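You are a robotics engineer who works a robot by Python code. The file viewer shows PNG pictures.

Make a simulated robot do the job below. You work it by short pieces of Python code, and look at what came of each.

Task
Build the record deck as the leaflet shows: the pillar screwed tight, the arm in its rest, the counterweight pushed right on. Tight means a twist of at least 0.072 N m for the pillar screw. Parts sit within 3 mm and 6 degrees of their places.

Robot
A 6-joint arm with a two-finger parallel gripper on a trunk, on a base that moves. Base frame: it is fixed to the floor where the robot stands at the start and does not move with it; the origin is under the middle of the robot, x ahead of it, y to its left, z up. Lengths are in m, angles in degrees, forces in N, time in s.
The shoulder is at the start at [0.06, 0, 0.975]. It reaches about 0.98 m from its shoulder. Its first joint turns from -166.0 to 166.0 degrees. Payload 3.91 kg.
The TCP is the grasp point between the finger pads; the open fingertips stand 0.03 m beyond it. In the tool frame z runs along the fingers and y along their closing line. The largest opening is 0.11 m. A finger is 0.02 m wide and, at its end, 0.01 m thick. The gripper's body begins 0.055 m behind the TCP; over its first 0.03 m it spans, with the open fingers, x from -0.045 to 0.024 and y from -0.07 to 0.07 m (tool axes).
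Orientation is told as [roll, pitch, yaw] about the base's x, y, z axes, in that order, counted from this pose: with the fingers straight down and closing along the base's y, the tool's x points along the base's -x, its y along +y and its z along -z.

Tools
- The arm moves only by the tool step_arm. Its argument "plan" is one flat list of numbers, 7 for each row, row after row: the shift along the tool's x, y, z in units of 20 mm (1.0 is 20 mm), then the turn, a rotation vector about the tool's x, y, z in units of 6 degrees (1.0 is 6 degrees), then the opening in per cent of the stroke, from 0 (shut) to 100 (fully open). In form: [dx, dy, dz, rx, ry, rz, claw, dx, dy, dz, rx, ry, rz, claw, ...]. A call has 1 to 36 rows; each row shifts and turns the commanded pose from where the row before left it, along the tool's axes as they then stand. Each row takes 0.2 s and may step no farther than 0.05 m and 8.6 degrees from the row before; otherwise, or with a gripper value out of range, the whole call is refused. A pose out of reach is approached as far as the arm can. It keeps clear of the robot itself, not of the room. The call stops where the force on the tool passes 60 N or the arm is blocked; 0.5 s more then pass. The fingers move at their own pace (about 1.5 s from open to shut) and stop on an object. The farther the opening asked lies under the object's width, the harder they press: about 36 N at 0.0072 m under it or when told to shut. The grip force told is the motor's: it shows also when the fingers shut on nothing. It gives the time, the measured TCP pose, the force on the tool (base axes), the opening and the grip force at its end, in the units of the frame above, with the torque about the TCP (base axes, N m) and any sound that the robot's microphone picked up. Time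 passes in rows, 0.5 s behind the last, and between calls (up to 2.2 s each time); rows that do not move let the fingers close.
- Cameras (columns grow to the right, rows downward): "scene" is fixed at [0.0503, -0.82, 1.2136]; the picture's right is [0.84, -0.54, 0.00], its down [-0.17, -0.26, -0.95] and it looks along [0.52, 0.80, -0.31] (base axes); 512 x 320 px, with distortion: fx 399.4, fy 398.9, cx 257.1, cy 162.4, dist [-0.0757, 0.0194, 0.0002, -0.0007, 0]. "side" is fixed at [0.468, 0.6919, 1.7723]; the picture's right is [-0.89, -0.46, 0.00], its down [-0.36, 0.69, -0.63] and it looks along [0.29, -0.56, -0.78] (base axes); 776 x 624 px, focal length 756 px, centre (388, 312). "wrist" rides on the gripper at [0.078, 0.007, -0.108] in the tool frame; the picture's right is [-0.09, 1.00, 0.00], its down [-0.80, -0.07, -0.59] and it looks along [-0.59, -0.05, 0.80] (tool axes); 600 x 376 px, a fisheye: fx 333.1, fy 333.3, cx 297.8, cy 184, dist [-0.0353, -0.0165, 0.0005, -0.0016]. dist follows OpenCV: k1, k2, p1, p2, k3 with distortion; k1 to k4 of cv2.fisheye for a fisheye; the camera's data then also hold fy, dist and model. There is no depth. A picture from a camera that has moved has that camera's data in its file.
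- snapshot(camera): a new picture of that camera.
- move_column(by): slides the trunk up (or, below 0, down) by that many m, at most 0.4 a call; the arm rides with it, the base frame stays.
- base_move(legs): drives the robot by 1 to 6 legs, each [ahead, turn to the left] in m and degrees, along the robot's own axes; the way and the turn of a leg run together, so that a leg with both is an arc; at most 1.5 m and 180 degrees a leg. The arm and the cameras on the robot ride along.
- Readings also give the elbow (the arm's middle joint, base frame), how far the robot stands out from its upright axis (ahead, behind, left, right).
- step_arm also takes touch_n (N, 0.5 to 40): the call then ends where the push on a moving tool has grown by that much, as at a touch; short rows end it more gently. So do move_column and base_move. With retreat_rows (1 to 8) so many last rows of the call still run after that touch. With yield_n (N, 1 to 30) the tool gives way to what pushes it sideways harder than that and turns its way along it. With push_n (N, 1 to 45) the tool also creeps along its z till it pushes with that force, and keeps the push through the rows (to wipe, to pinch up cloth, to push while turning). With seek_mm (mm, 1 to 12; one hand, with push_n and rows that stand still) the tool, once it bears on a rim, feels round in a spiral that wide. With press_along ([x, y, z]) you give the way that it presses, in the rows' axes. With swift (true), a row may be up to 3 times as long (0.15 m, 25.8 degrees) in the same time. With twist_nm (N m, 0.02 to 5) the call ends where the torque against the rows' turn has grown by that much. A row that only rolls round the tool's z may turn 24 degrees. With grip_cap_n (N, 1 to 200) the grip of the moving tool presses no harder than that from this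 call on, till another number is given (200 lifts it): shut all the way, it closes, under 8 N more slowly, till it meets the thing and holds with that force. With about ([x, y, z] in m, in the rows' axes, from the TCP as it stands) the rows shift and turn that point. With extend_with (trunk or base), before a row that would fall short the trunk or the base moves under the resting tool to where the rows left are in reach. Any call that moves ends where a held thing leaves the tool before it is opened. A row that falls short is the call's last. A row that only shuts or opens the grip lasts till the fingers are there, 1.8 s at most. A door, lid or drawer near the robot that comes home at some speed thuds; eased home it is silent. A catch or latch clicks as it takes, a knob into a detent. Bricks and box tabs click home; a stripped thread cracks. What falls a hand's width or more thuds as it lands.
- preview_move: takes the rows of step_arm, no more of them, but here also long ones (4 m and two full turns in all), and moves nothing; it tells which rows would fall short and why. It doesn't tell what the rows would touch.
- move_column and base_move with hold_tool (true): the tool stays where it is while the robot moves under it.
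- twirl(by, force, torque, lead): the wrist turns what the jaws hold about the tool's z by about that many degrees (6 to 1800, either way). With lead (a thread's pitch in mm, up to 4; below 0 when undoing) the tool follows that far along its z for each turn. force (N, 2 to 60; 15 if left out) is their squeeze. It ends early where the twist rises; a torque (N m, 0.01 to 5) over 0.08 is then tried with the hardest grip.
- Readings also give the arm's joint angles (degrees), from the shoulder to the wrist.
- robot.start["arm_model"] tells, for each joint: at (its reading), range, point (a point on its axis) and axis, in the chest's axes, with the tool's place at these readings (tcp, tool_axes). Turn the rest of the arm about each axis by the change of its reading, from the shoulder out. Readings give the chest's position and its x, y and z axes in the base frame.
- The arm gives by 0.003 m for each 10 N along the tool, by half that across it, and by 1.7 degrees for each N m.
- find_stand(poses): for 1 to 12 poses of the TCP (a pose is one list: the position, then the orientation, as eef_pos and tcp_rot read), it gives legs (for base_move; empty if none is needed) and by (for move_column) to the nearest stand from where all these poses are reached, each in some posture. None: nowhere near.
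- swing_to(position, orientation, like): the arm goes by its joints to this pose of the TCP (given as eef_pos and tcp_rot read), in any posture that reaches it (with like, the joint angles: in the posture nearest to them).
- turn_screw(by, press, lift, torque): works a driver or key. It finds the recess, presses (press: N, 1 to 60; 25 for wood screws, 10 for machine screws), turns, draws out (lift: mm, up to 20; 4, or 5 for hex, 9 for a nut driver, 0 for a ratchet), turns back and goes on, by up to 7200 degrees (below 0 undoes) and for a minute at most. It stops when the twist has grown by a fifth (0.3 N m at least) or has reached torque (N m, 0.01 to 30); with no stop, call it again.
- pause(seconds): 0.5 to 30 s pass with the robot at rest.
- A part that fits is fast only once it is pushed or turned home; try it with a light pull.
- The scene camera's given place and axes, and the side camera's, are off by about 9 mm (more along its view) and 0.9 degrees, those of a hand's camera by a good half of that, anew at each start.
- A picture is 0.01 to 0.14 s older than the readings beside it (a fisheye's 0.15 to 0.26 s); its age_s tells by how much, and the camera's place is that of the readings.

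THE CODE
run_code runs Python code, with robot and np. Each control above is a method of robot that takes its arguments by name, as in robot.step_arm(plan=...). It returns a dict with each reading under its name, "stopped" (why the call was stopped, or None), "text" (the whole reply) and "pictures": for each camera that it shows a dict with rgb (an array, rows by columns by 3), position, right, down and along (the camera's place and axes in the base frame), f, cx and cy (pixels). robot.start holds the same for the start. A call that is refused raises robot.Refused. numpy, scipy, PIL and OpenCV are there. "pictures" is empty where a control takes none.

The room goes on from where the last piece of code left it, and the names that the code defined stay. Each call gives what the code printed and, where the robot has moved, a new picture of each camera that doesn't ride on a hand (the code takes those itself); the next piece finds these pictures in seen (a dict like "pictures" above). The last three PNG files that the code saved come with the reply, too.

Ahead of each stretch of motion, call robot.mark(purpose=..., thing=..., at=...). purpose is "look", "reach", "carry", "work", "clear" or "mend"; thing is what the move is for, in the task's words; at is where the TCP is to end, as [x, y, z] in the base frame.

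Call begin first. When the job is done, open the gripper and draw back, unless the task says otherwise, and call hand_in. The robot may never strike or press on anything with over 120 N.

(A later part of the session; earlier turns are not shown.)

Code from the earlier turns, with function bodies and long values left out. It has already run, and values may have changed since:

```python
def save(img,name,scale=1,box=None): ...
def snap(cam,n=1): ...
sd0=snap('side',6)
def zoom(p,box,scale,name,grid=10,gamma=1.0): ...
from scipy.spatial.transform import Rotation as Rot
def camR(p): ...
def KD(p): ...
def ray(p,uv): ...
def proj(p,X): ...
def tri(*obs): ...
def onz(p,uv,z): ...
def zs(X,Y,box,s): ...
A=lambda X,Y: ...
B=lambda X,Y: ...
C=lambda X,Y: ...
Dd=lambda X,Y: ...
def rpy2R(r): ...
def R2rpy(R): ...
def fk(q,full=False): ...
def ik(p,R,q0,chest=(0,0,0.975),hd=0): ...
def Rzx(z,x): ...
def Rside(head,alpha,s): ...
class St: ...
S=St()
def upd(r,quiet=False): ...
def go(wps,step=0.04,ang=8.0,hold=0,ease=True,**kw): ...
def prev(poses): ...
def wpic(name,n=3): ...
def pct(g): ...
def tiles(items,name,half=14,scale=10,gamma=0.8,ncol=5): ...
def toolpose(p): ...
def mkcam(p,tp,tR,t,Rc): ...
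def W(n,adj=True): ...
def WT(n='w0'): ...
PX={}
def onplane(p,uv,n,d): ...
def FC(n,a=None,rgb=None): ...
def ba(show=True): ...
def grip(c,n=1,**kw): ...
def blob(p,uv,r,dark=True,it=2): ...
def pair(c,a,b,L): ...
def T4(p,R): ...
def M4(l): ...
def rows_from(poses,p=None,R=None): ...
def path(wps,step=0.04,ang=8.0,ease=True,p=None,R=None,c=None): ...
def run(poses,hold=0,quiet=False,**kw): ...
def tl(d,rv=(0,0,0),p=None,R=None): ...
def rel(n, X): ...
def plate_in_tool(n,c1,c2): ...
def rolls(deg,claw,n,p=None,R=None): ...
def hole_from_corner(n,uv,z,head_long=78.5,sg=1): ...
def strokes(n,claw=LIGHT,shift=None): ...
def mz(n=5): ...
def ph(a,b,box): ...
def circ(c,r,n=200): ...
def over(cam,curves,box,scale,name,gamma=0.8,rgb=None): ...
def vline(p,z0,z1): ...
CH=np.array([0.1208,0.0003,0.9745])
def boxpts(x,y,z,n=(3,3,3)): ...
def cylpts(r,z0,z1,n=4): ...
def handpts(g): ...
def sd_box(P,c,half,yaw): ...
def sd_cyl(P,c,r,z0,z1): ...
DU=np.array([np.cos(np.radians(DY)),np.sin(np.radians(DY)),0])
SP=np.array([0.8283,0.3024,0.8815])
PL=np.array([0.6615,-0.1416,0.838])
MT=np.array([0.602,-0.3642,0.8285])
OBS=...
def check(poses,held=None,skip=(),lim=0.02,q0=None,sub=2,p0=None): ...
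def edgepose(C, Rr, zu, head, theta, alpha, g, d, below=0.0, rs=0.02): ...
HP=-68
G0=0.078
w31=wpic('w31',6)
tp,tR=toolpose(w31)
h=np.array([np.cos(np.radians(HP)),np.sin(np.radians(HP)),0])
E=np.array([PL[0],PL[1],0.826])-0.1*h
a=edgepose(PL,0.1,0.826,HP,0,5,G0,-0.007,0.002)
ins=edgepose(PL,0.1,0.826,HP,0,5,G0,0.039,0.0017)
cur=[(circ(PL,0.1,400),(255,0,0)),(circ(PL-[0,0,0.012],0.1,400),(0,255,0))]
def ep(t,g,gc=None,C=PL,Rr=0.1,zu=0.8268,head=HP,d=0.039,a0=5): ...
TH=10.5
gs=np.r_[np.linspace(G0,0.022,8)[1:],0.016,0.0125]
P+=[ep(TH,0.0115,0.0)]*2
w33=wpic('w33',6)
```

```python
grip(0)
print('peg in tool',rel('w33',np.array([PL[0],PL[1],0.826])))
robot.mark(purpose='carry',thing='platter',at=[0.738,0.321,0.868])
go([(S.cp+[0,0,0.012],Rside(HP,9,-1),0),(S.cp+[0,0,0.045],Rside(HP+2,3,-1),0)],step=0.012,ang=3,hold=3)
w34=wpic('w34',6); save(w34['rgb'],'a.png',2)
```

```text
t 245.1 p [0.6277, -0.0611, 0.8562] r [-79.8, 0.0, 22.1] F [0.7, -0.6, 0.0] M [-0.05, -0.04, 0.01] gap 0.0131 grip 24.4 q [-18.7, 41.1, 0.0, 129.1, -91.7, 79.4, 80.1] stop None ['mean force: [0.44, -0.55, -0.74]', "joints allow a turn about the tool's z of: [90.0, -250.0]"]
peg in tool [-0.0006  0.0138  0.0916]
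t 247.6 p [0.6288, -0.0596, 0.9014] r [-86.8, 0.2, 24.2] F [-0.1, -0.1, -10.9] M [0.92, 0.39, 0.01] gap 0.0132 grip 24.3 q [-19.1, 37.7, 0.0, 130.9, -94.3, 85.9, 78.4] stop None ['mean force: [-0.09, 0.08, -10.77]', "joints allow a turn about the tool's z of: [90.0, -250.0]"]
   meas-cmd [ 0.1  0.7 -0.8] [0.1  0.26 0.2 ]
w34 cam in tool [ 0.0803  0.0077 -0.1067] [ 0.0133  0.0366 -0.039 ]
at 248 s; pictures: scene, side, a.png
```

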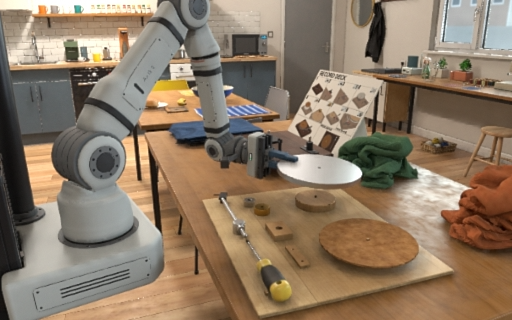

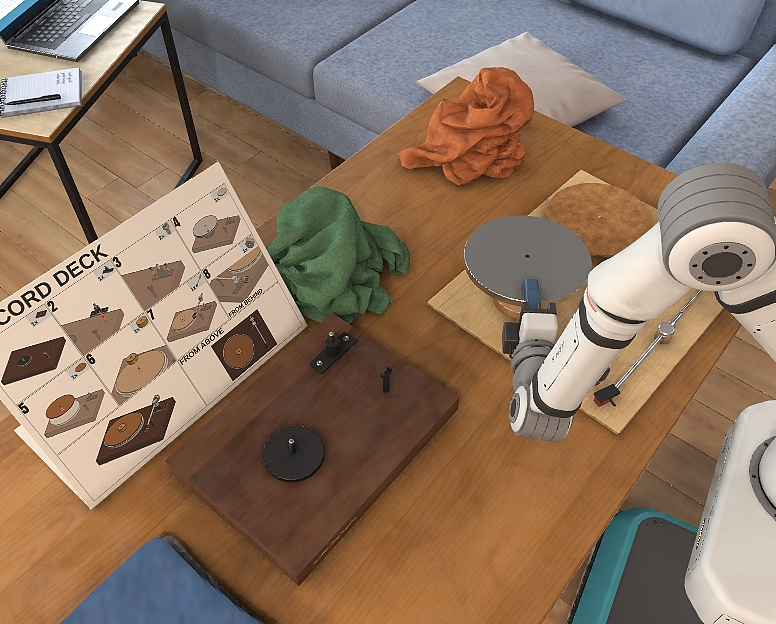

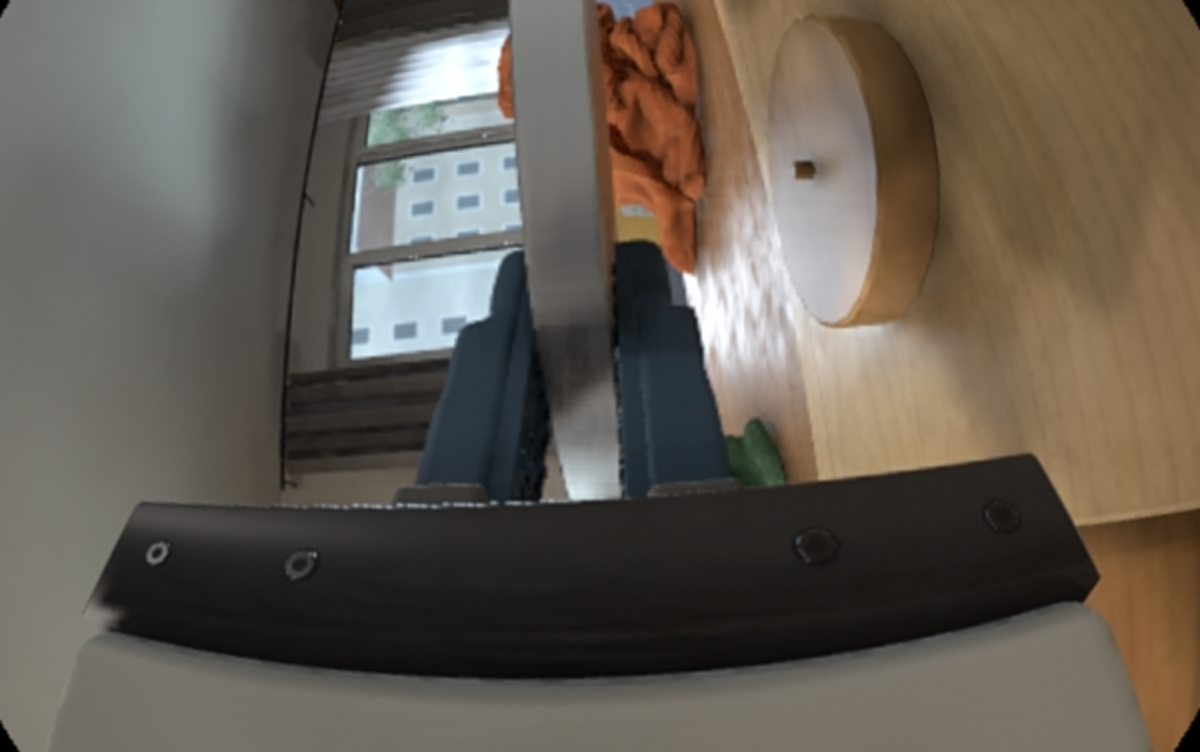

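```python
sdn=snap('side',6); scn=snap('scene',6)
b1=blob(sdn,(526.5,254.5),4.5); b2=blob(scn,(318.7,168),3); print(b1,b2)
tiles([('sd',sdn,b1[0]),('sc',scn,b2[0])],'c.png',10,12,1,2)
Xh,e=tri((FC('sd'),b1[0]),(FC('sc'),b2[0])); print(Xh,e,'in tool',rel('w34',Xh))
tp,tR=toolpose(w34)
def disc_t(c,r,tilt=0,n=200):
    a=np.linspace(0,2*np.pi,n); P=np.c_[r*np.cos(a),np.zeros(n),r*np.sin(a)]@Rot.from_euler('x',-tilt,degrees=True).as_matrix().T; return P+c
for tilt,nm in ((1.5,'a.png'),):
    dy=np.sin(np.radians(tilt))*0.08
    cur=[(disc_t([0,-0.0065+dy,0.0915],0.1,tilt,400),(255,0,0)),(disc_t([0,0.0065+dy,0.0915],0.1,tilt,400),(0,255,0))]
    c=WT(); c['rgb']=w34['rgb']; over(c,cur,(230,0,350,255),5,nm,0.7)
cur=[(disc_t([0,-0.0065+dy,0.0915],0.1,tilt)@tR.T+tp,(255,0,0)),(disc_t([0,0.0065+dy,0.0915],0.1,tilt)@tR.T+tp,(0,255,0))]
over(FC('sc',rgb=scn['rgb']),cur,(265,140,375,200),12,'b.png',0.9)
HD=0; HELD=(0.013,np.vstack([disc_t([0,y,0.0915],r_,0,24) for y in (-.0065,.0085) for r_ in (0.1,0.07,0.04)]))
def platpose(c,head,alpha,off=np.array([0,0,0.0915])):
    R=Rside(head,alpha,-1); return np.array(c)-R@off,R,0
Pc=path([platpose((0.69,-0.10,0.935),-56,0),platpose((0.76,0.10,0.945),-28,0),platpose((SP[0]-0.004,SP[1]-0.02,0.935),HD-3,0),platpose((SP[0],SP[1],0.905),HD,0)],step=0.025,ang=5)
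qq=check(Pc,held=HELD,lim=0.03); prev(Pc)
check([platpose((SP[0],SP[1],0.867),HD,0)],held=HELD,q0=qq,p0=Pc[-1],skip=[('held','spindle'),('held','sub')],lim=0.03)
```

```text
(array([526.8958, 255.8902]), np.float64(3.9664526955830612)) (array([318.9959, 167.4109]), np.float64(2.8065111584294224))
[ 0.6664 -0.1448  0.901 ] [array([-0. , -0.1]), array([-0.1,  0.1])] in tool [ 0.0003 -0.0055  0.0926]
q min [ -41.   33.    0.  117. -138.   74.   73.] max [-20.  43.   0. 134. -95.  87.  78.] end [ -41.   43.    0.  117. -138.   75.   77.] max step [2. 2. 0. 2. 4. 2. 1.]
[((0.0183, 19), ('body', 'deck'))]
19 rows: every row is in reach
q min [ -41.   48.    0.  115. -138.   78.   79.] max [ -41.   48.    0.  115. -138.   78.   79.] end [ -41.   48.    0.  115. -138.   78.   79.] max step 0
[((0.0015, 1), ('fin+1', 'deck')), ((0.011, 1), ('body', 'table')), ((0.0128, 1), ('wrist', 'table')), ((0.014, 1), ('held', 'deck')), ((0.0178, 1), ('body', 'deck')), ((0.02, 1), ('fin+1', 'sub')), ((0.027, 1), ('flange', 'table')), ((0.0286, 1), ('fin-1', 'sub')), ((0.029, 1), ('fin-1', 'deck'))]
at 248 s; pictures: scene, side, c.png, a.png, b.png
```

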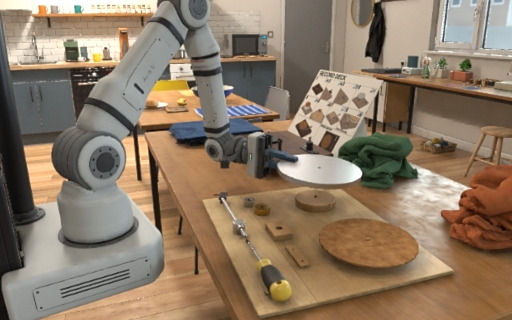

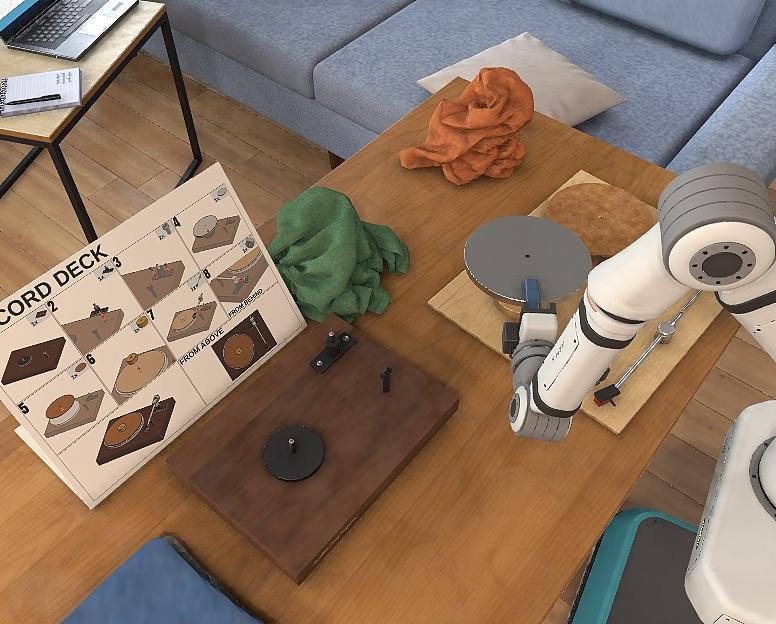

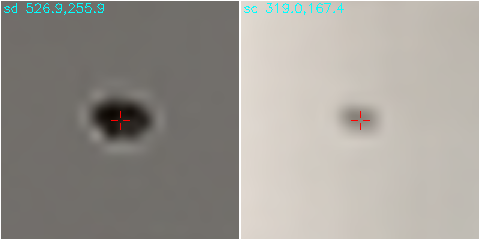

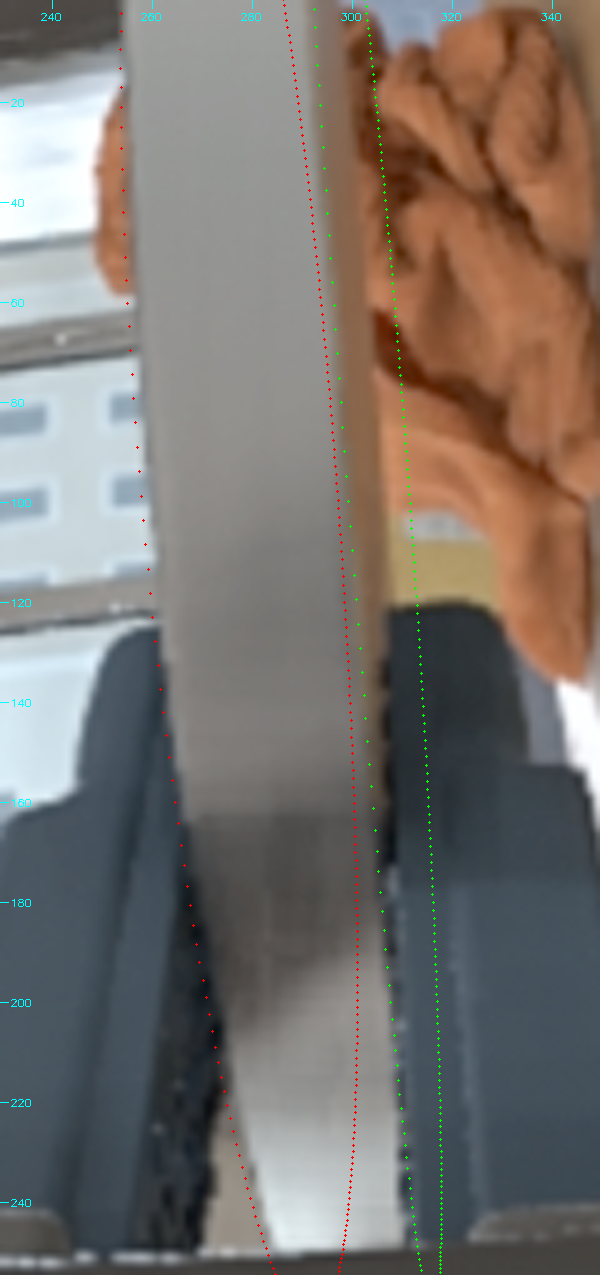

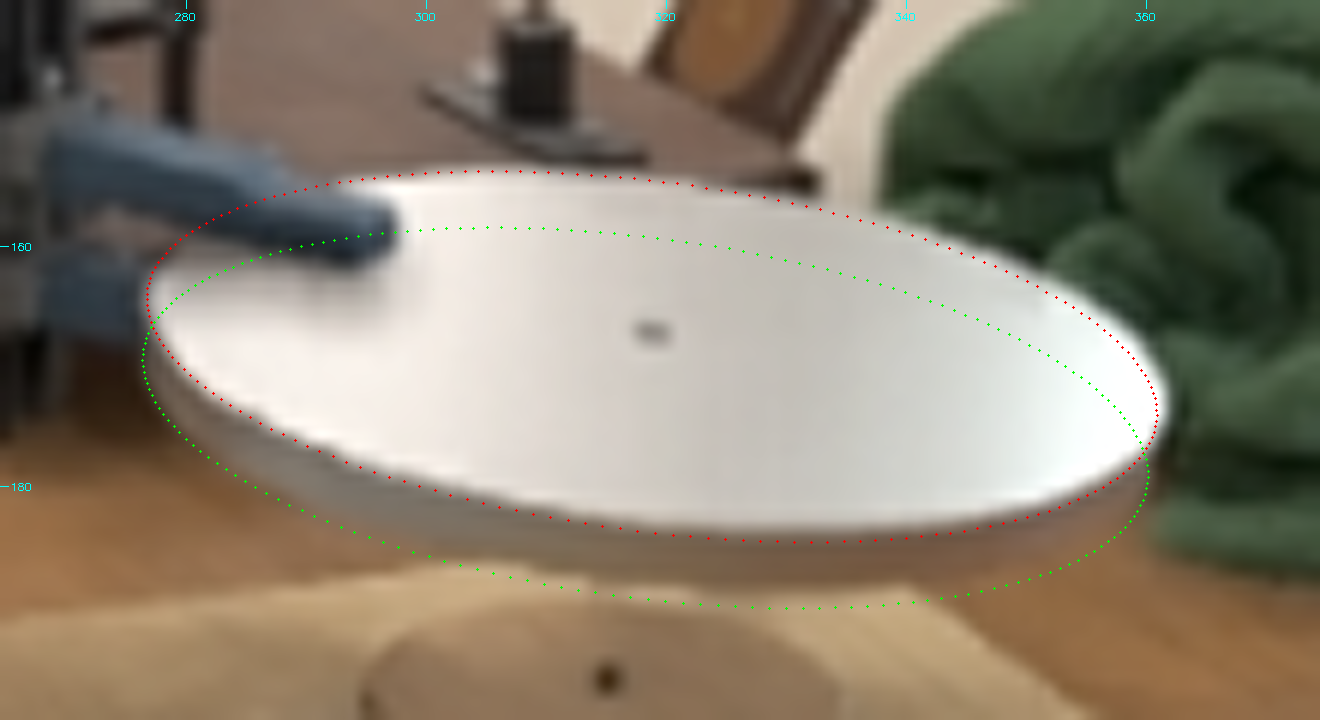

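```python
OFF=np.array([0.0002,0.0003,0.092])
Pc=path([platpose((0.69,-0.10,0.935),-56,0.3,OFF),platpose((0.76,0.10,0.945),-28,0,OFF),platpose((SP[0]-0.004,SP[1]-0.02,0.93),HD-3,0,OFF),platpose((SP[0],SP[1],0.898),HD,0,OFF)],step=0.024,ang=4.5)
run(Pc,hold=3)
w35=wpic('w35',6); sdn=snap('side',6); scn=snap('scene',6)
c=W('w35'); over(c,[(vline(SP,0.853,0.8815),(255,0,0)),(circ([SP[0],SP[1],0.853],0.04),(0,255,0))],(240,10,420,200),6,'a.png',0.6)
print(proj(FC('sd'),np.array([SP[0],SP[1],0.904])),proj(FC('sc'),np.array([SP[0],SP[1],0.904])))
zoom(scn,(225,105,315,165),12,'b.png',10,0.8);
```

```text
t 252.7 p [0.7361, 0.3024, 0.8959] r [-90.1, 0.6, 89.7] F [0.1, 1.8, -11.1] M [0.0, 0.94, 0.02] gap 0.0132 grip 24.6 q [-40.8, 44.2, 0.0, 116.7, -137.4, 75.7, 76.7] stop None ['mean force: [-0.11, 0.04, -10.7]', "joints allow a turn about the tool's z of: [90.0, -250.0]"]
   meas-cmd [-0.2 -0.2 -2.4] [-0.6 -0.1 -0.3]
w35 cam in tool [ 0.0785  0.0065 -0.1094] [-0.1034 -0.1438 -0.0024]
[289.0554 432.4388] [268.2673 124.1465]
at 253 s; pictures: scene, side, a.png, b.png
```

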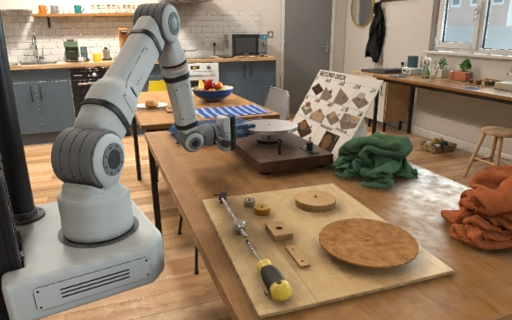

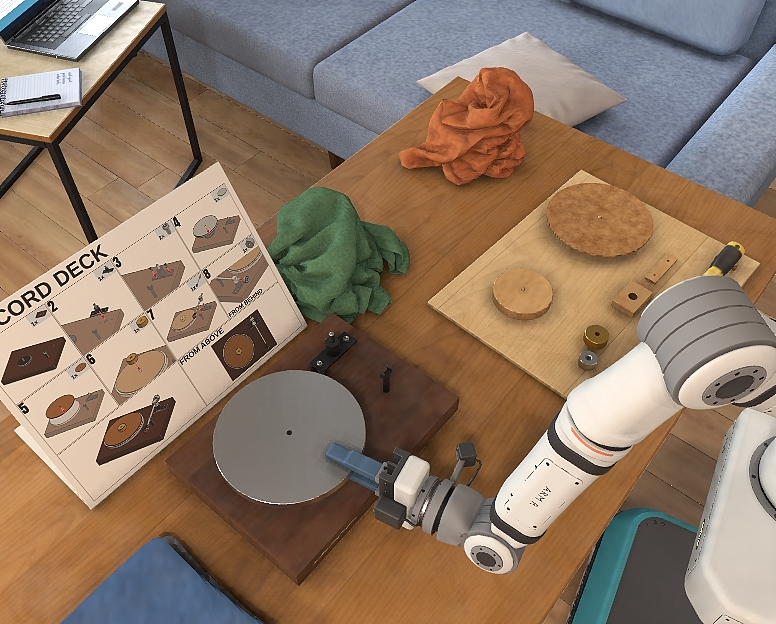

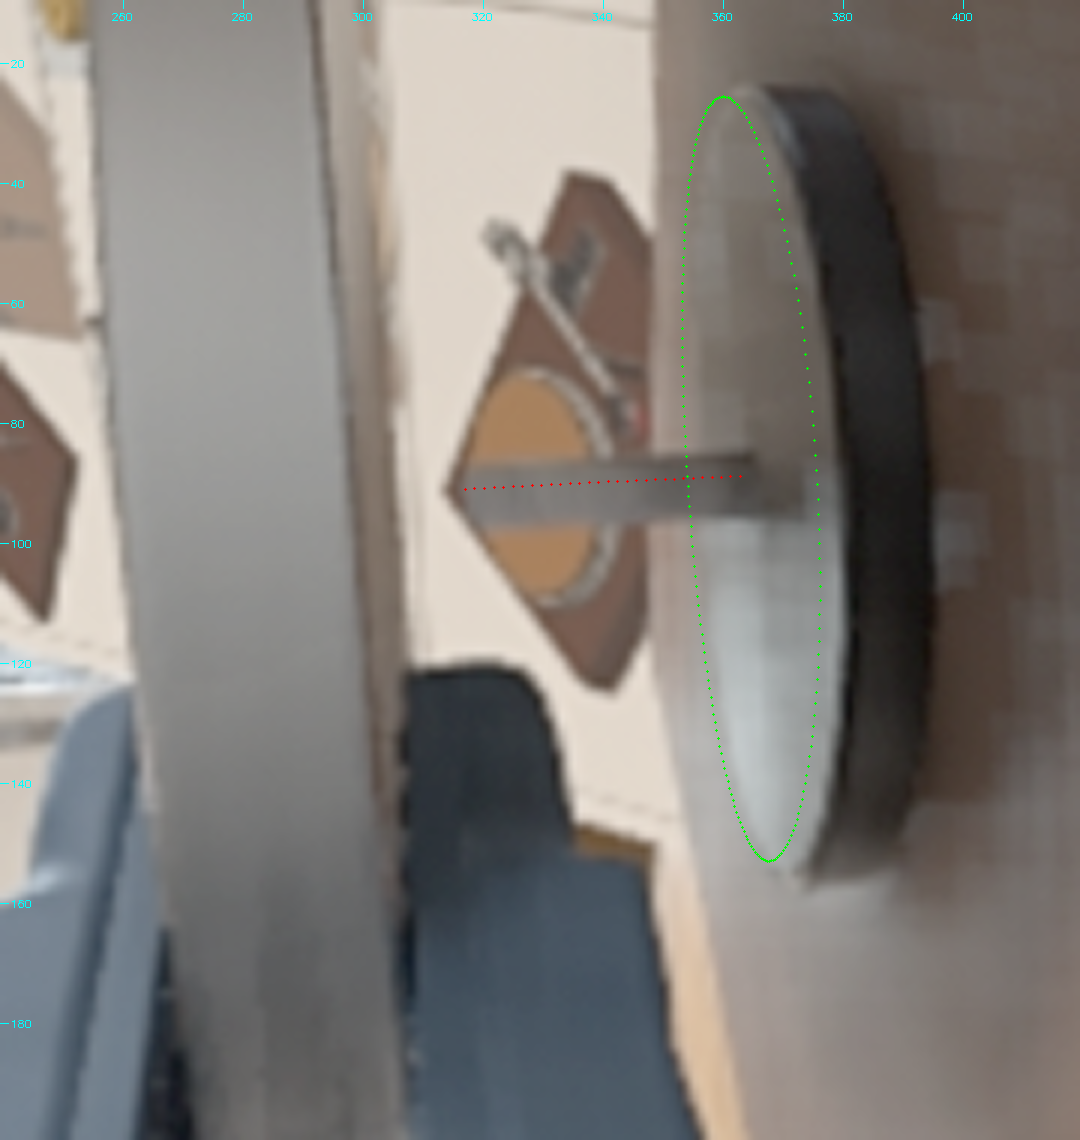

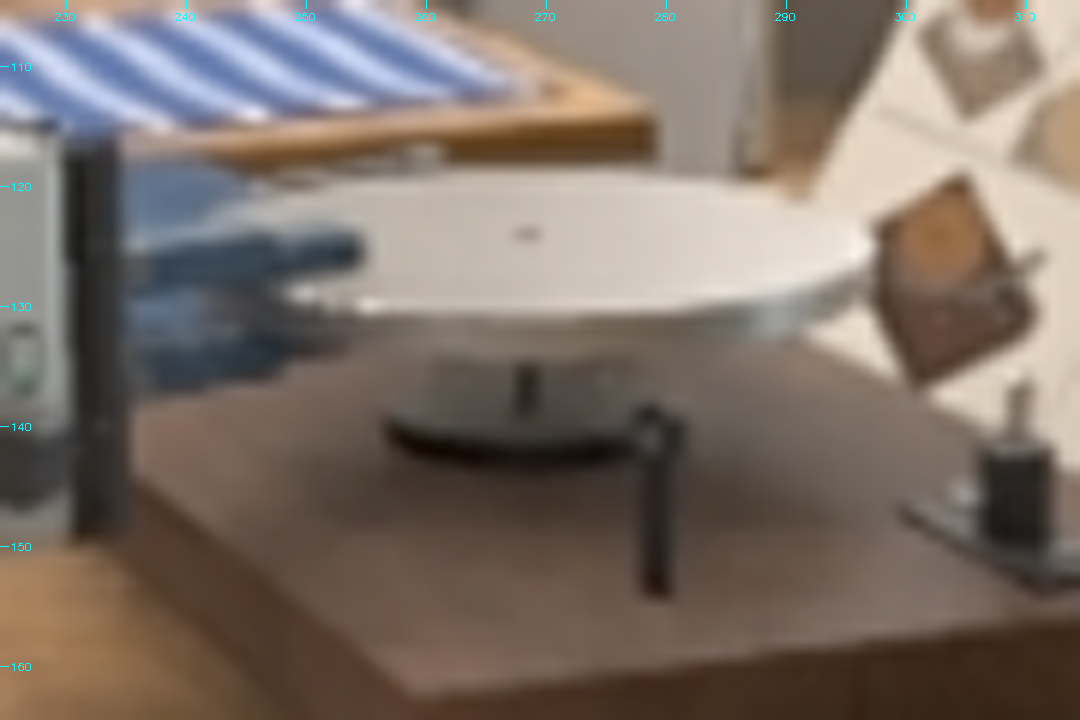

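```python
print(blob(sdn,(289.3,432.6),4.5))
Rl=Rot.from_euler('x',0.4,degrees=True).as_matrix()@S.cR; pl0=S.cp+[0,0.0004,0]
r=run(path([(pl0-[0,0,0.004],Rl,0),(pl0-[0,0,0.030],Rl,0)],step=0.002,ease=False),touch_n=3.5)
print('down',pl0[2]-S.cp[2])
w36=wpic('w36',6); zoom(w36,(240,10,420,200),6,'a.png',20,0.6);
```

```text
(array([288.933, 432.166]), np.float64(5.199998507852488))
t 255.2 p [0.7354, 0.3032, 0.8809] r [-89.8, 0.0, 89.6] F [-0.9, -1.5, -11.7] M [0.02, 1.02, -0.07] gap 0.0132 grip 24.0 q [-41.0, 46.4, 0.0, 116.1, -137.3, 76.7, 78.4] stop stopped in row 10: the force on the tool changed by as much as was asked; the commanded pose now lies on the row's line, as far along as the tool got ["joints allow a turn about the tool's z of: [90.0, -250.0]", "stopped in row 10: the force on the tool changed by as much as was asked; the commanded pose now lies on the row's line, as far along as the tool got"]
   meas-cmd [-0.9  0.2  0. ] [-0.4  0.2 -0.4]
down 0.017427945027768232
w36 cam in tool [ 0.0791  0.0082 -0.1089] [ 0.0055 -0.0894  0.0346]
at 255 s; pictures: scene, side, a.png
```

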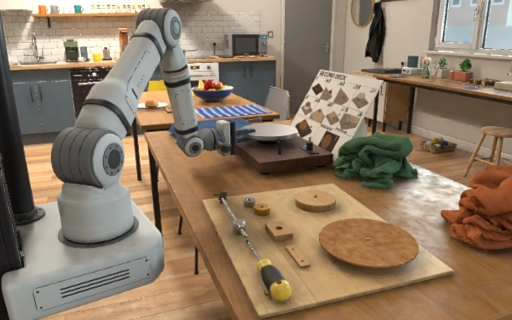

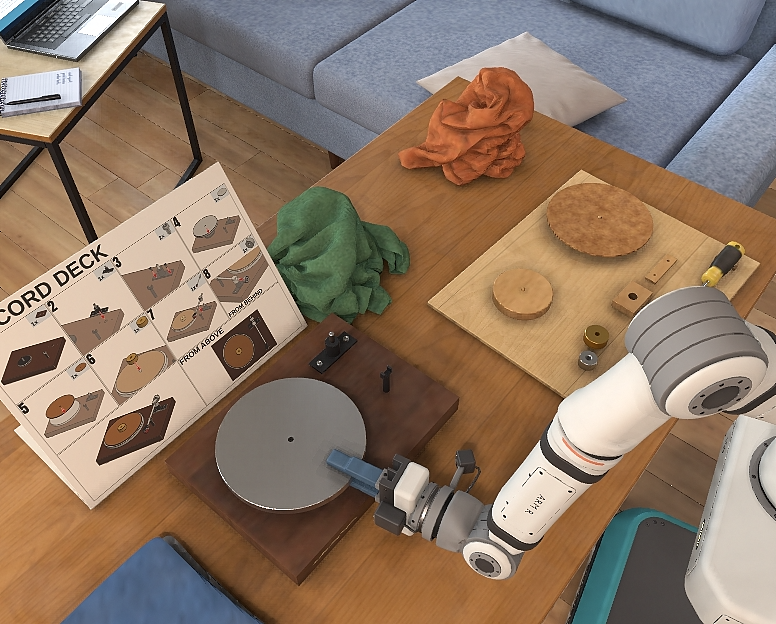

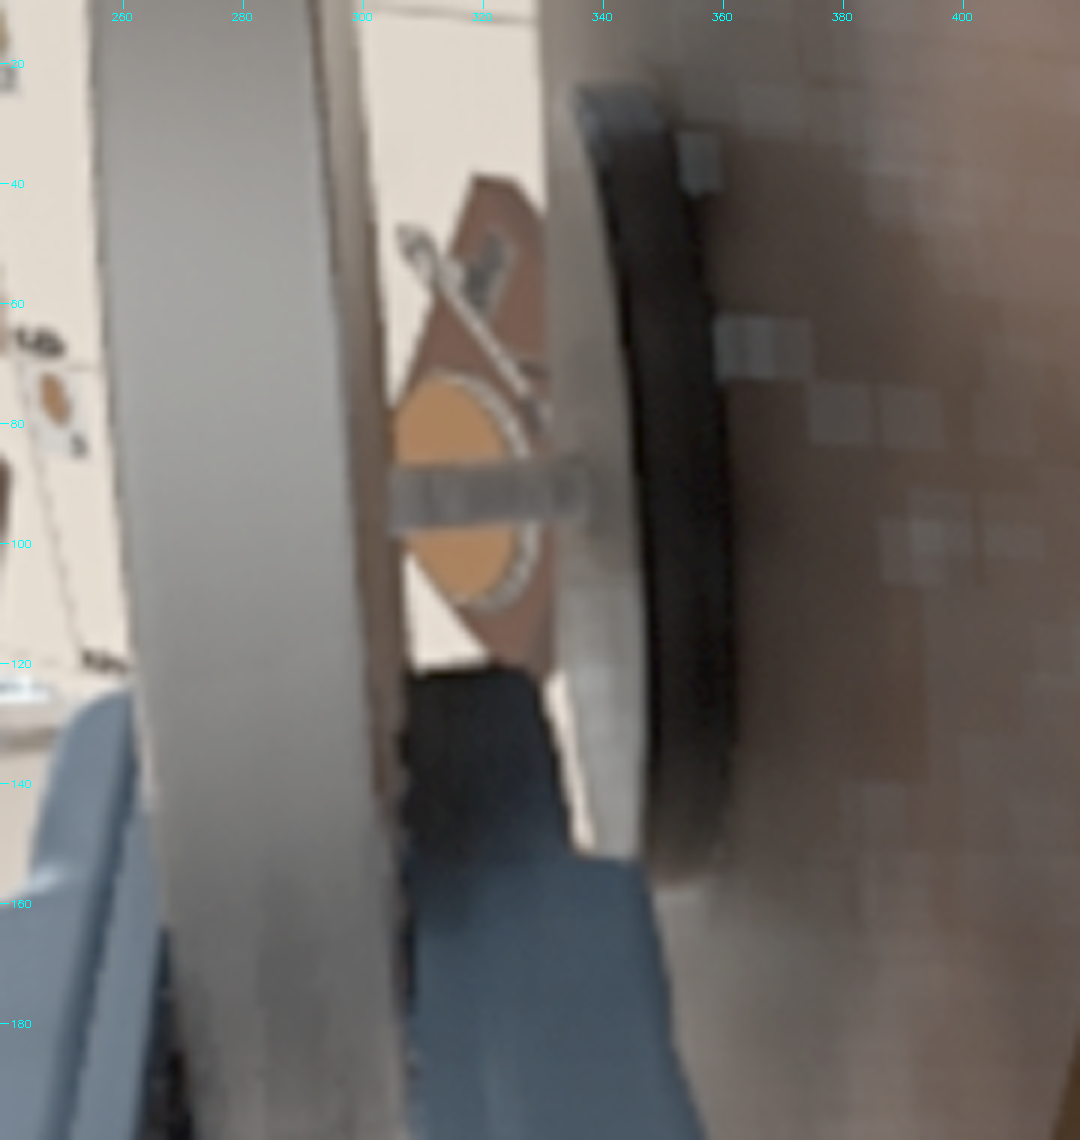

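```python
pl0=S.cp+[-0.0002,-0.0006,0]
r=run(path([(pl0-[0,0,0.001],None,0),(pl0-[0,0,0.013],None,0)],step=0.0015,ease=False),touch_n=5,hold=2)
print('down',pl0[2]-S.cp[2])
w37=wpic('w37',6); zoom(w37,(240,10,420,250),5,'a.png',20,0.5);
```

```text
t 257.6 p [0.7354, 0.3024, 0.8672] r [-90.0, -0.1, 90.0] F [0.7, -1.3, -9.4] M [0.01, 0.94, -0.13] gap 0.0132 grip 24.1 q [-40.8, 48.3, 0.0, 115.7, -138.0, 78.1, 79.5] stop None ['mean force: [-0.3, -1.22, -10.85]', "joints allow a turn about the tool's z of: [90.0, -250.0]"]
   meas-cmd [-0.7  0.  -0.7] [-0.3  0.   0. ]
down 0.013000000000000123
w37 cam in tool [ 0.0785  0.0077 -0.1088] [ 0.0414 -0.0528  0.0456]
at 258 s; pictures: scene, side, a.png
```

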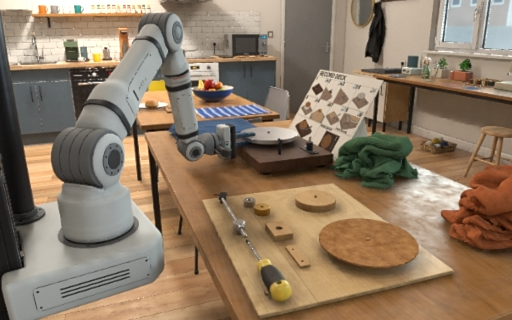

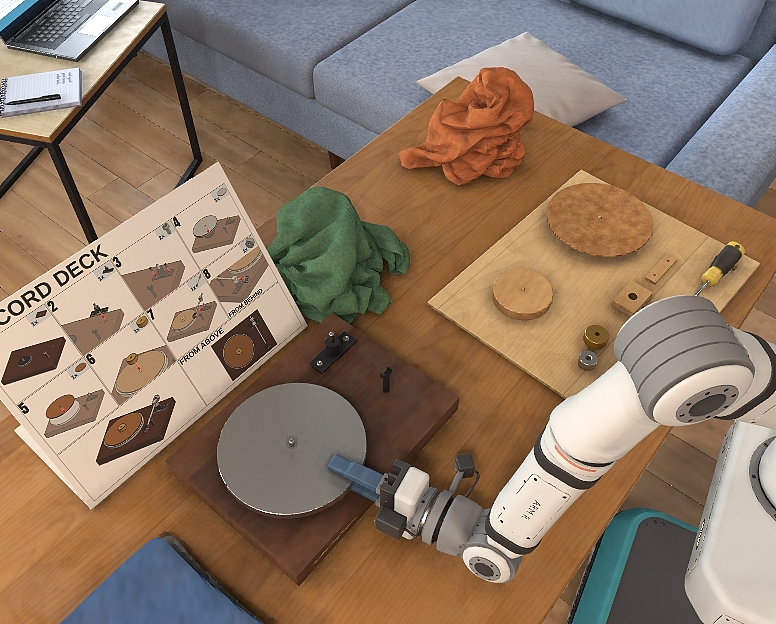

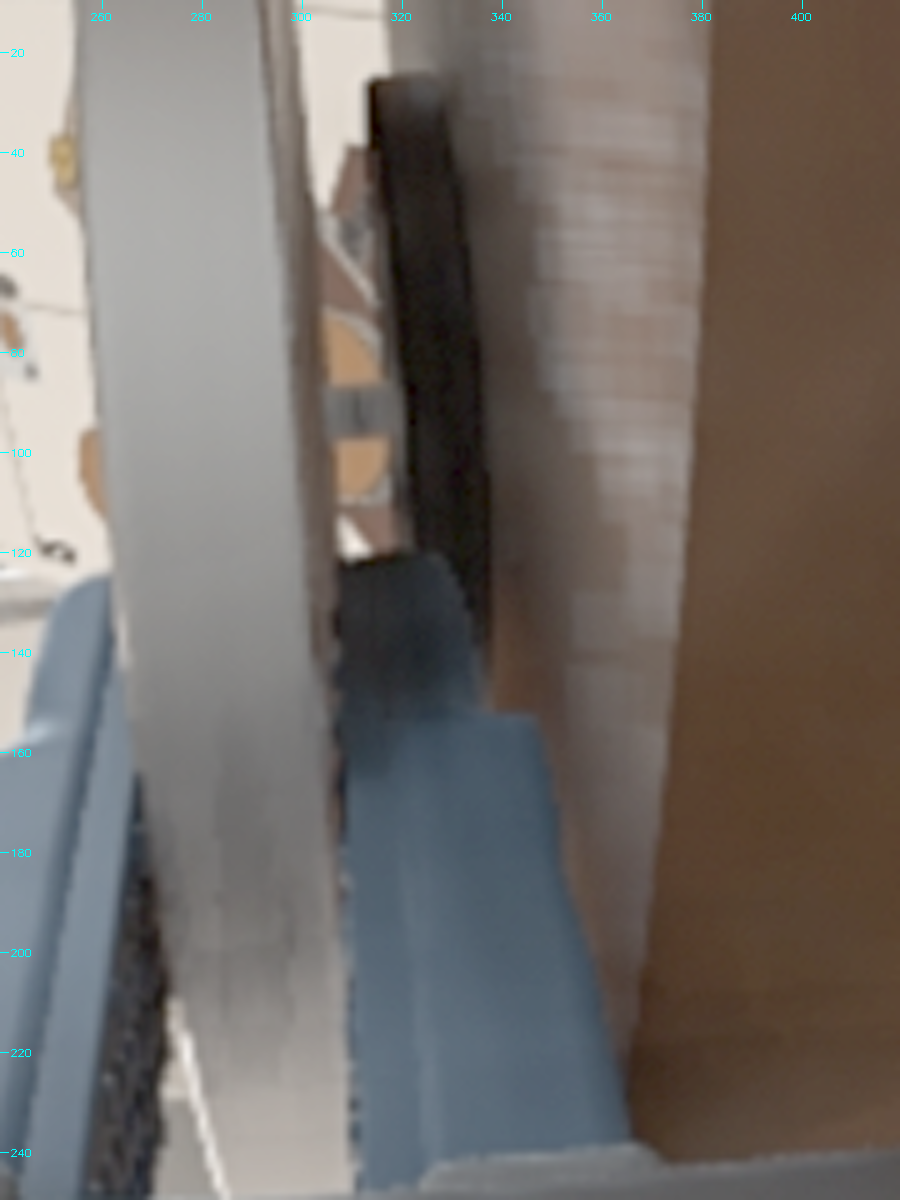

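```python
def oncyl(uv,cx,cz,r):
    c=WT(); d=ray(c,uv); o=c['position']; a=d[0]**2+d[2]**2; b=2*((o[0]-cx)*d[0]+(o[2]-cz)*d[2]); cc=(o[0]-cx)**2+(o[2]-cz)**2-r*r
    return o+d*(-b-np.sqrt(b*b-4*a*cc))/(2*a)
print('sub top',oncyl((320.6,90),0,0.092,0.0415),'sub bottom',oncyl((336.5,90),0,0.092,0.0415))
print('plat bottom',oncyl((299.6,90),0,0.092,0.1),'top',oncyl((260,90),0,0.092,0.1))
R_=toolpose(w37)[1]; n_=R_.T@DU
print('deck edge',[onplane(WT(),uv,n_,np.array([0,0,0.092])@n_-0.12) for uv in ((381.3,20),(378.5,90),(375,150),(366,220))])
print('finger outer',onplane(WT(),[(347,153),(355,190),(365,235),(336,148)],[1,0,0],0.0105))
```

```text
sub top [0.0155 0.0151 0.0535] sub bottom [0.015  0.0228 0.0533]
plat bottom [ 0.0363  0.0065 -0.0012] top [ 0.0374 -0.0059 -0.0007]
deck edge [array([ 0.0642,  0.0226, -0.0439]), array([ 0.0499,  0.0227, -0.0409]), array([ 0.0346,  0.023 , -0.0377]), array([ 0.0087,  0.0227, -0.0324])]
finger outer [[ 0.0105  0.0212  0.001 ]
 [ 0.0105  0.021  -0.0206]
 [ 0.0105  0.0212 -0.0399]
 [ 0.0105  0.0176  0.005 ]]
at 258 s; pictures: none, as the robot has not moved
```

```python
robot.mark(purpose='clear',thing='platter',at=(S.cp+[-0.055,0,0.006]).tolist())
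p_rel,R_rel=S.cp.copy(),S.cR.copy(); zfloor=p_rel[2]-0.0227; hx=np.array([R_rel[0,2],R_rel[1,2],0]); hx/=np.linalg.norm(hx)
def relpose(s,al,g,gc=None,clear=0.002,zf=None,p_=None,R_=None):
    zf=zfloor if zf is None else zf; p_=p_rel if p_ is None else p_; R_=R_rel if R_ is None else R_
    R=R_@Rot.from_euler('x',-al,degrees=True).as_matrix()
    cs=np.array([[0,g/2+0.0105,0.029],[0,g/2+0.0146,0.001]])@R.T
    tip0=p_+R_@np.array([0,0.0066,0.03]); p=tip0-s*hx-R@np.array([0,g/2,0.03]); p[2]=zf+clear-cs[:,2].min()
    return (p,R,pct(g if gc is None else gc))
print((R_rel@Rot.from_euler('x',-9,degrees=True).as_matrix())[:,2])
P=[relpose(0,0,0.0155,0.0115),relpose(0,0,0.0165,0.0115),relpose(0,0,0.018,0.015),relpose(0,0,0.019,0.015),relpose(0,0,0.021,0.0185),relpose(0,0,0.023,0.023),relpose(0,0,0.023,0.023)]
r=run(P)
w38=wpic('w38',6); zoom(w38,(220,10,420,250),5,'a.png',20,0.5);
```

```text
[ 0.9877  0.0011 -0.1564]
t 259.4 p [0.7357, 0.3012, 0.8722] r [-89.5, 0.0, 89.7] F [0.7, -1.9, -10.4] M [0.02, 0.29, -0.07] gap 0.0247 grip 5.6 q [-40.9, 47.3, 0.0, 115.9, -137.5, 77.0, 78.9] stop None ["joints allow a turn about the tool's z of: [90.0, -250.0]"]
   meas-cmd [-0.4 -1.2 -1.1] [-0.4  0.5 -0.3]
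w38 cam in tool [ 0.077   0.0081 -0.1083] [-0.0625 -0.1191  0.0708]
at 259 s; pictures: scene, side, a.png
```

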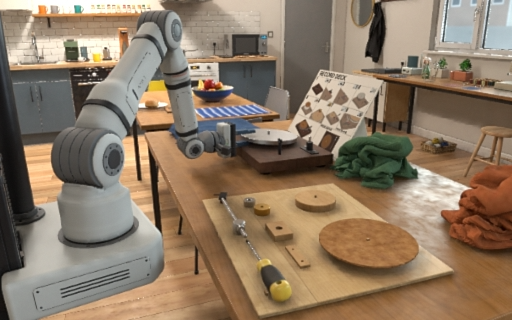

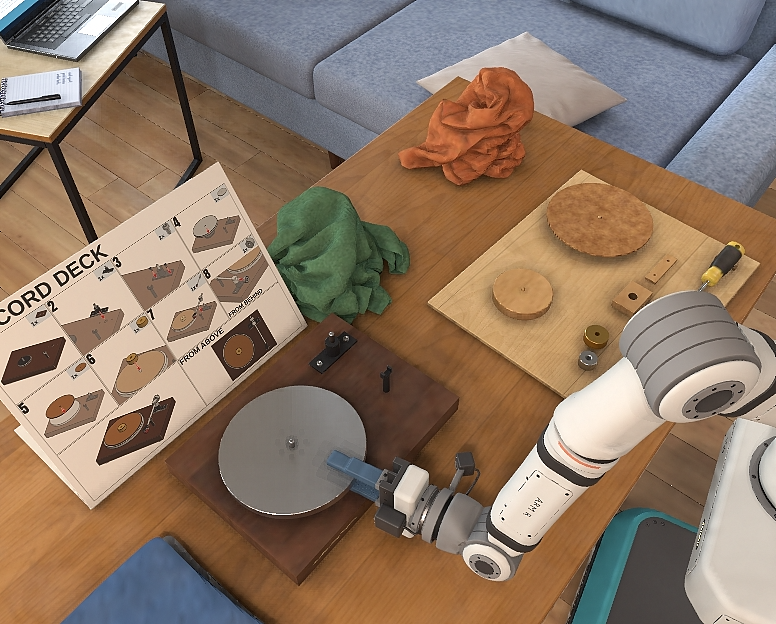

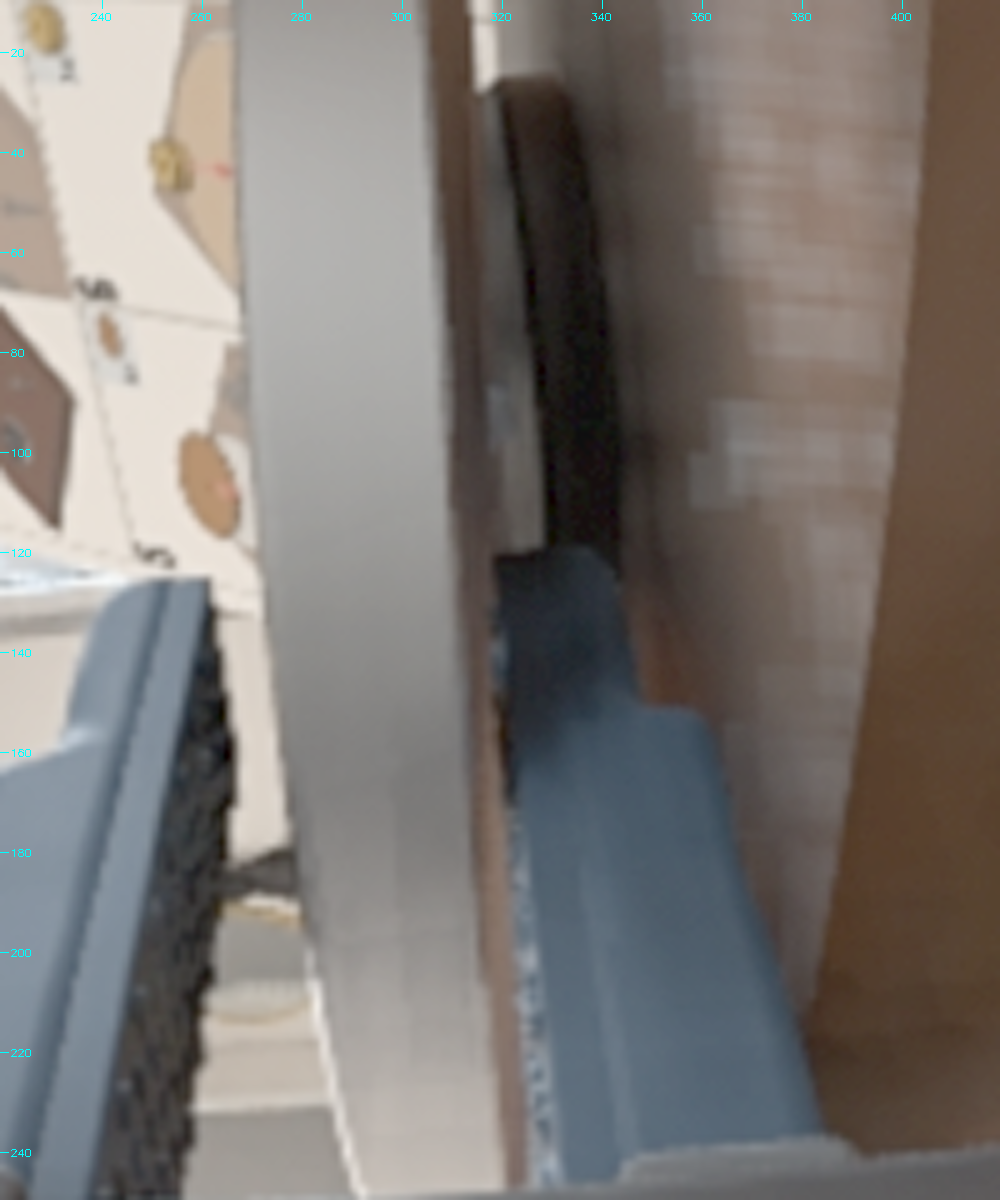

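```python
P=[]
for s_,al in ((0.002,1.5),(0.005,3.5),(0.009,5.5),(0.013,7.5),(0.017,9),(0.021,9),(0.025,9),(0.029,9),(0.033,9),(0.037,9),(0.041,9),(0.046,9),(0.054,9)):
    P.append(relpose(s_,al,0.0245 if s_<0.022 else 0.0238,0.023,0.002))
check(P,skip=('spindle',),lim=0.012)
r=run(P,hold=1)
w39=wpic('w39',6); sdn=snap('side',6); scn=snap('scene',6)
cur=[(circ([SP[0],SP[1],0.8645],0.1,400),(255,0,0)),(circ([SP[0],SP[1],0.8525],0.1,400),(0,255,0))]
over(W('w39'),cur,(200,0,420,250),4,'a.png',0.6)
for n,b in dict(NL=(280,560,320,595),NR=(440,385,470,410),rest=(375,360,395,395)).items(): print(n,ph(sd0['rgb'],sdn['rgb'],b))
```

```text
q min [ -45.   41.    0.  116. -138.   67.   77.] max [ -41.   47.    0.  124. -132.   76.   79.] end [ -45.   41.    0.  124. -132.   70.   79.] max step [1. 1. 0. 1. 1. 2. 1.]
[((0.0031, 1), ('fin+1', 'deck'))]
t 263.2 p [0.6825, 0.3028, 0.8738] r [-81.2, -0.2, 89.9] F [-0.5, 0.1, 0.4] M [0.01, -0.02, 0.01] gap 0.0234 grip 0.1 q [-45.3, 41.0, 0.0, 123.5, -131.7, 70.5, 78.5] stop None ["joints allow a turn about the tool's z of: [90.0, -250.0]"]
   meas-cmd [-1.8  0.5 -0. ] [-0.2 -0.2 -0.1]
w39 cam in tool [ 0.0774  0.0068 -0.1094] [-0.0602  0.0331  0.0659]
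NL [-0.0002 -0.0175]
NR [0.3336 0.5975]
rest [0.4384 0.2474]
at 263 s; pictures: scene, side, a.png
```

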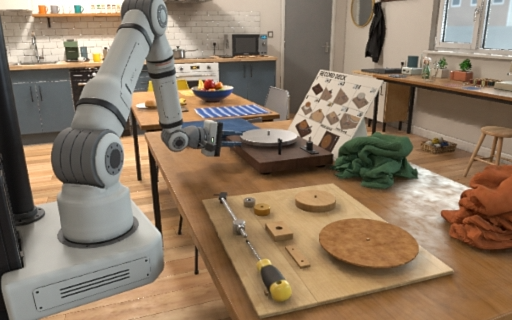

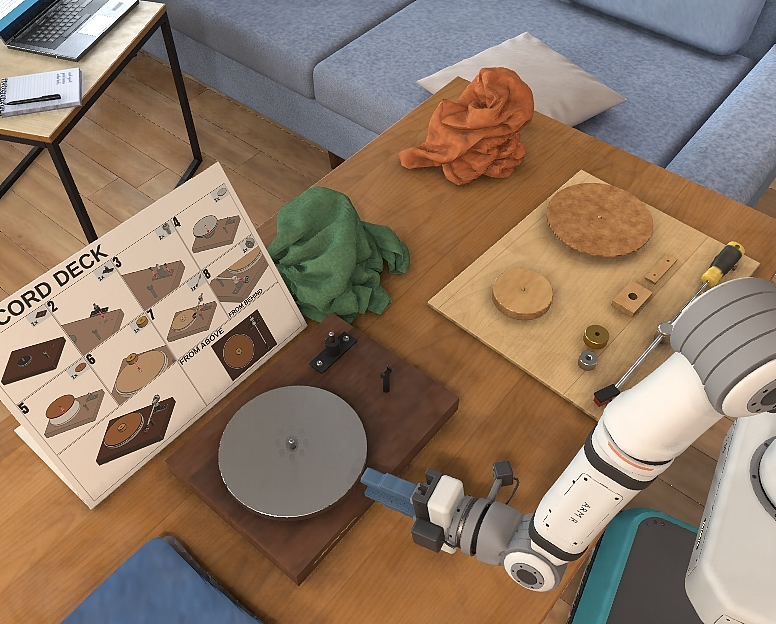

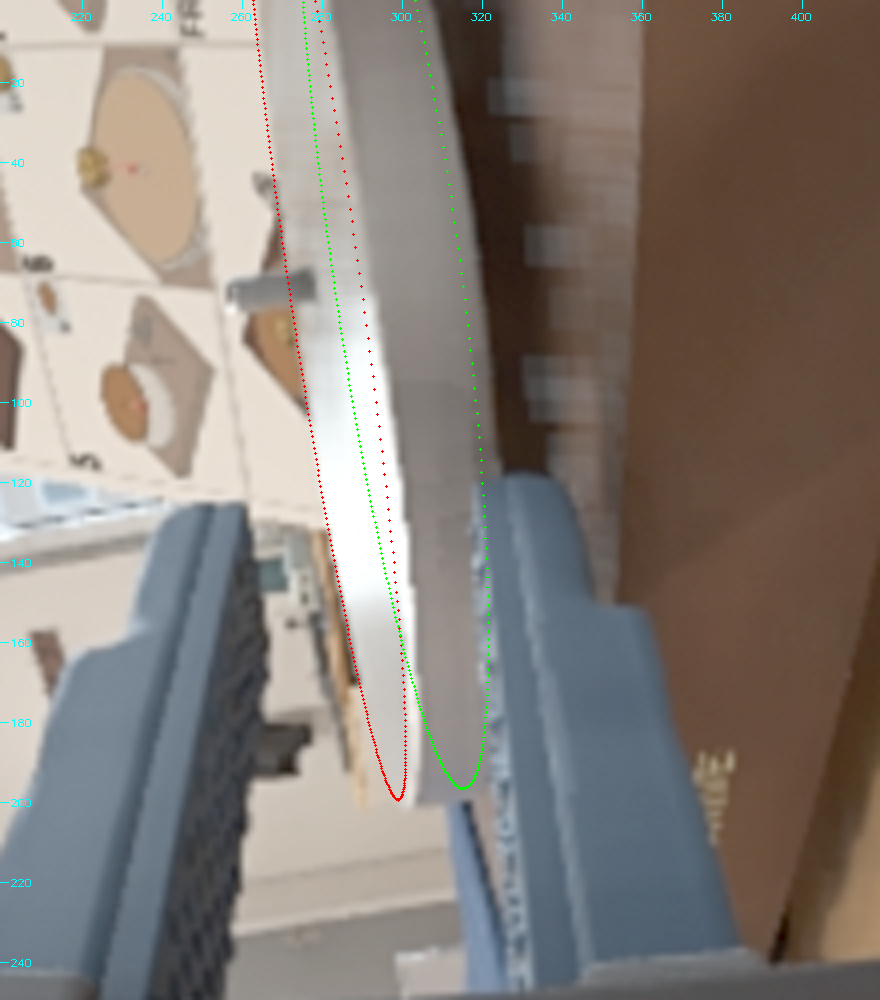

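```python
OBS['platter']=lambda P:sd_cyl(P,SP,0.1,0.8525,0.8645)
OBS['stand1']=lambda P:np.minimum(sd_cyl(P,PL,0.046,0.80,0.826),sd_cyl(P,PL,0.004,0.80,0.832))
OBS['arm']=lambda P:np.minimum.reduce([sd_cyl(P,PX['hub'],0.014,0.8,0.832),sd_box(P,np.array([0.446,-0.105,0.818]),np.array([0.005,0.105,0.011]),-15),sd_box(P,np.array([0.478,-0.005,0.816]),np.array([0.025,0.022,0.011]),-15)])
GM=0.066; AM=8; DM=0.026; TM=11.5
def em(t,g,gc=None,head=-80,d=DM,below=0,zu=0.8255):
    p_,R_=edgepose(MT,0.095,zu,head,t,max(AM,t),g,d,below,0.045); return (p_,R_,pct(g if gc is None else gc))
for hd in (-70,-76,-82,-88):
    print(hd); q0,_=ik(*em(0,GM,head=hd)[:2],[0,35,0,135,-110,80,80],CH)
    check([em(0,GM,head=hd,below=0.002),em(5,GM,head=hd),em(TM,GM,head=hd),em(TM,0.003,head=hd)],skip=('mat',),q0=q0,p0=em(0,GM,head=hd,d=-0.012,below=0.002),lim=0.018)
```

```text
-70
q min [  15.   33.    0.  139. -125.   74.   84.] max [  16.   40.    0.  140. -124.   82.   89.] end [  15.   38.    0.  139. -125.   77.   88.] max step [1. 5. 0. 0. 0. 6. 4.]
[((-0.0073, 1), ('body', 'block')), ((0.0035, 1), ('body', 'board')), ((0.0039, 1), ('fin+1', 'board')), ((0.009, 1), ('body', 'table')), ((0.0094, 1), ('fin+1', 'table')), ((0.010199999999999999, 1), ('fin+1', 'block')), ((0.0107, 1), ('wrist', 'arm')), ((0.0144, 1), ('flange', 'puck')), ((0.0166, 1), ('cam', 'arm')), ((0.0173, 1), ('wrist', 'cw')), ((0.0177, 1), ('flange', 'block'))]
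-76
q min [  12.   34.    0.  135. -116.   74.   80.] max [  13.   41.    0.  135. -115.   80.   86.] end [  12.   39.    0.  135. -115.   76.   85.] max step [1. 5. 0. 0. 0. 5. 4.]
[((0.0035, 1), ('body', 'board')), ((0.0039, 1), ('fin+1', 'board')), ((0.0079, 4), ('body', 'block')), ((0.009, 1), ('body', 'table')), ((0.0094, 1), ('fin+1', 'table')), ((0.013900000000000001, 1), ('wrist', 'arm')), ((0.014199999999999999, 1), ('cam', 'arm')), ((0.0144, 1), ('flange', 'puck')), ((0.017, 1), ('wrist', 'cw'))]
-82
q min [  10.   36.    0.  130. -107.   74.   77.] max [  11.   42.    0.  131. -106.   79.   82.] end [  11.   40.    0.  130. -106.   76.   81.] max step [1. 5. 0. 1. 1. 5. 4.]
[((0.0035, 1), ('body', 'board')), ((0.0039, 1), ('fin+1', 'board')), ((0.009, 1), ('body', 'table')), ((0.0094, 1), ('fin+1', 'table')), ((0.0112, 1), ('wrist', 'cw')), ((0.0135, 1), ('wrist', 'puck')), ((0.014199999999999999, 1), ('body', 'stand1')), ((0.0165, 1), ('wrist', 'arm'))]
-88
q min [  9.  37.   0. 125. -99.  75.  73.] max [ 10.  43.   0. 126. -98.  80.  78.] end [  9.  42.   0. 125. -98.  76.  77.] max step [1. 4. 0. 1. 1. 4. 4.]
[((-0.0035, 1), ('body', 'stand1')), ((0.0035, 1), ('body', 'board')), ((0.0039, 1), ('fin+1', 'board')), ((0.009, 1), ('body', 'table')), ((0.0094, 1), ('fin+1', 'table')), ((0.0106, 1), ('wrist', 'cw')), ((0.012199999999999999, 1), ('flange', 'stand1')), ((0.015300000000000001, 1), ('wrist', 'puck'))]
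at 263 s; pictures: none, as the robot has not moved
```

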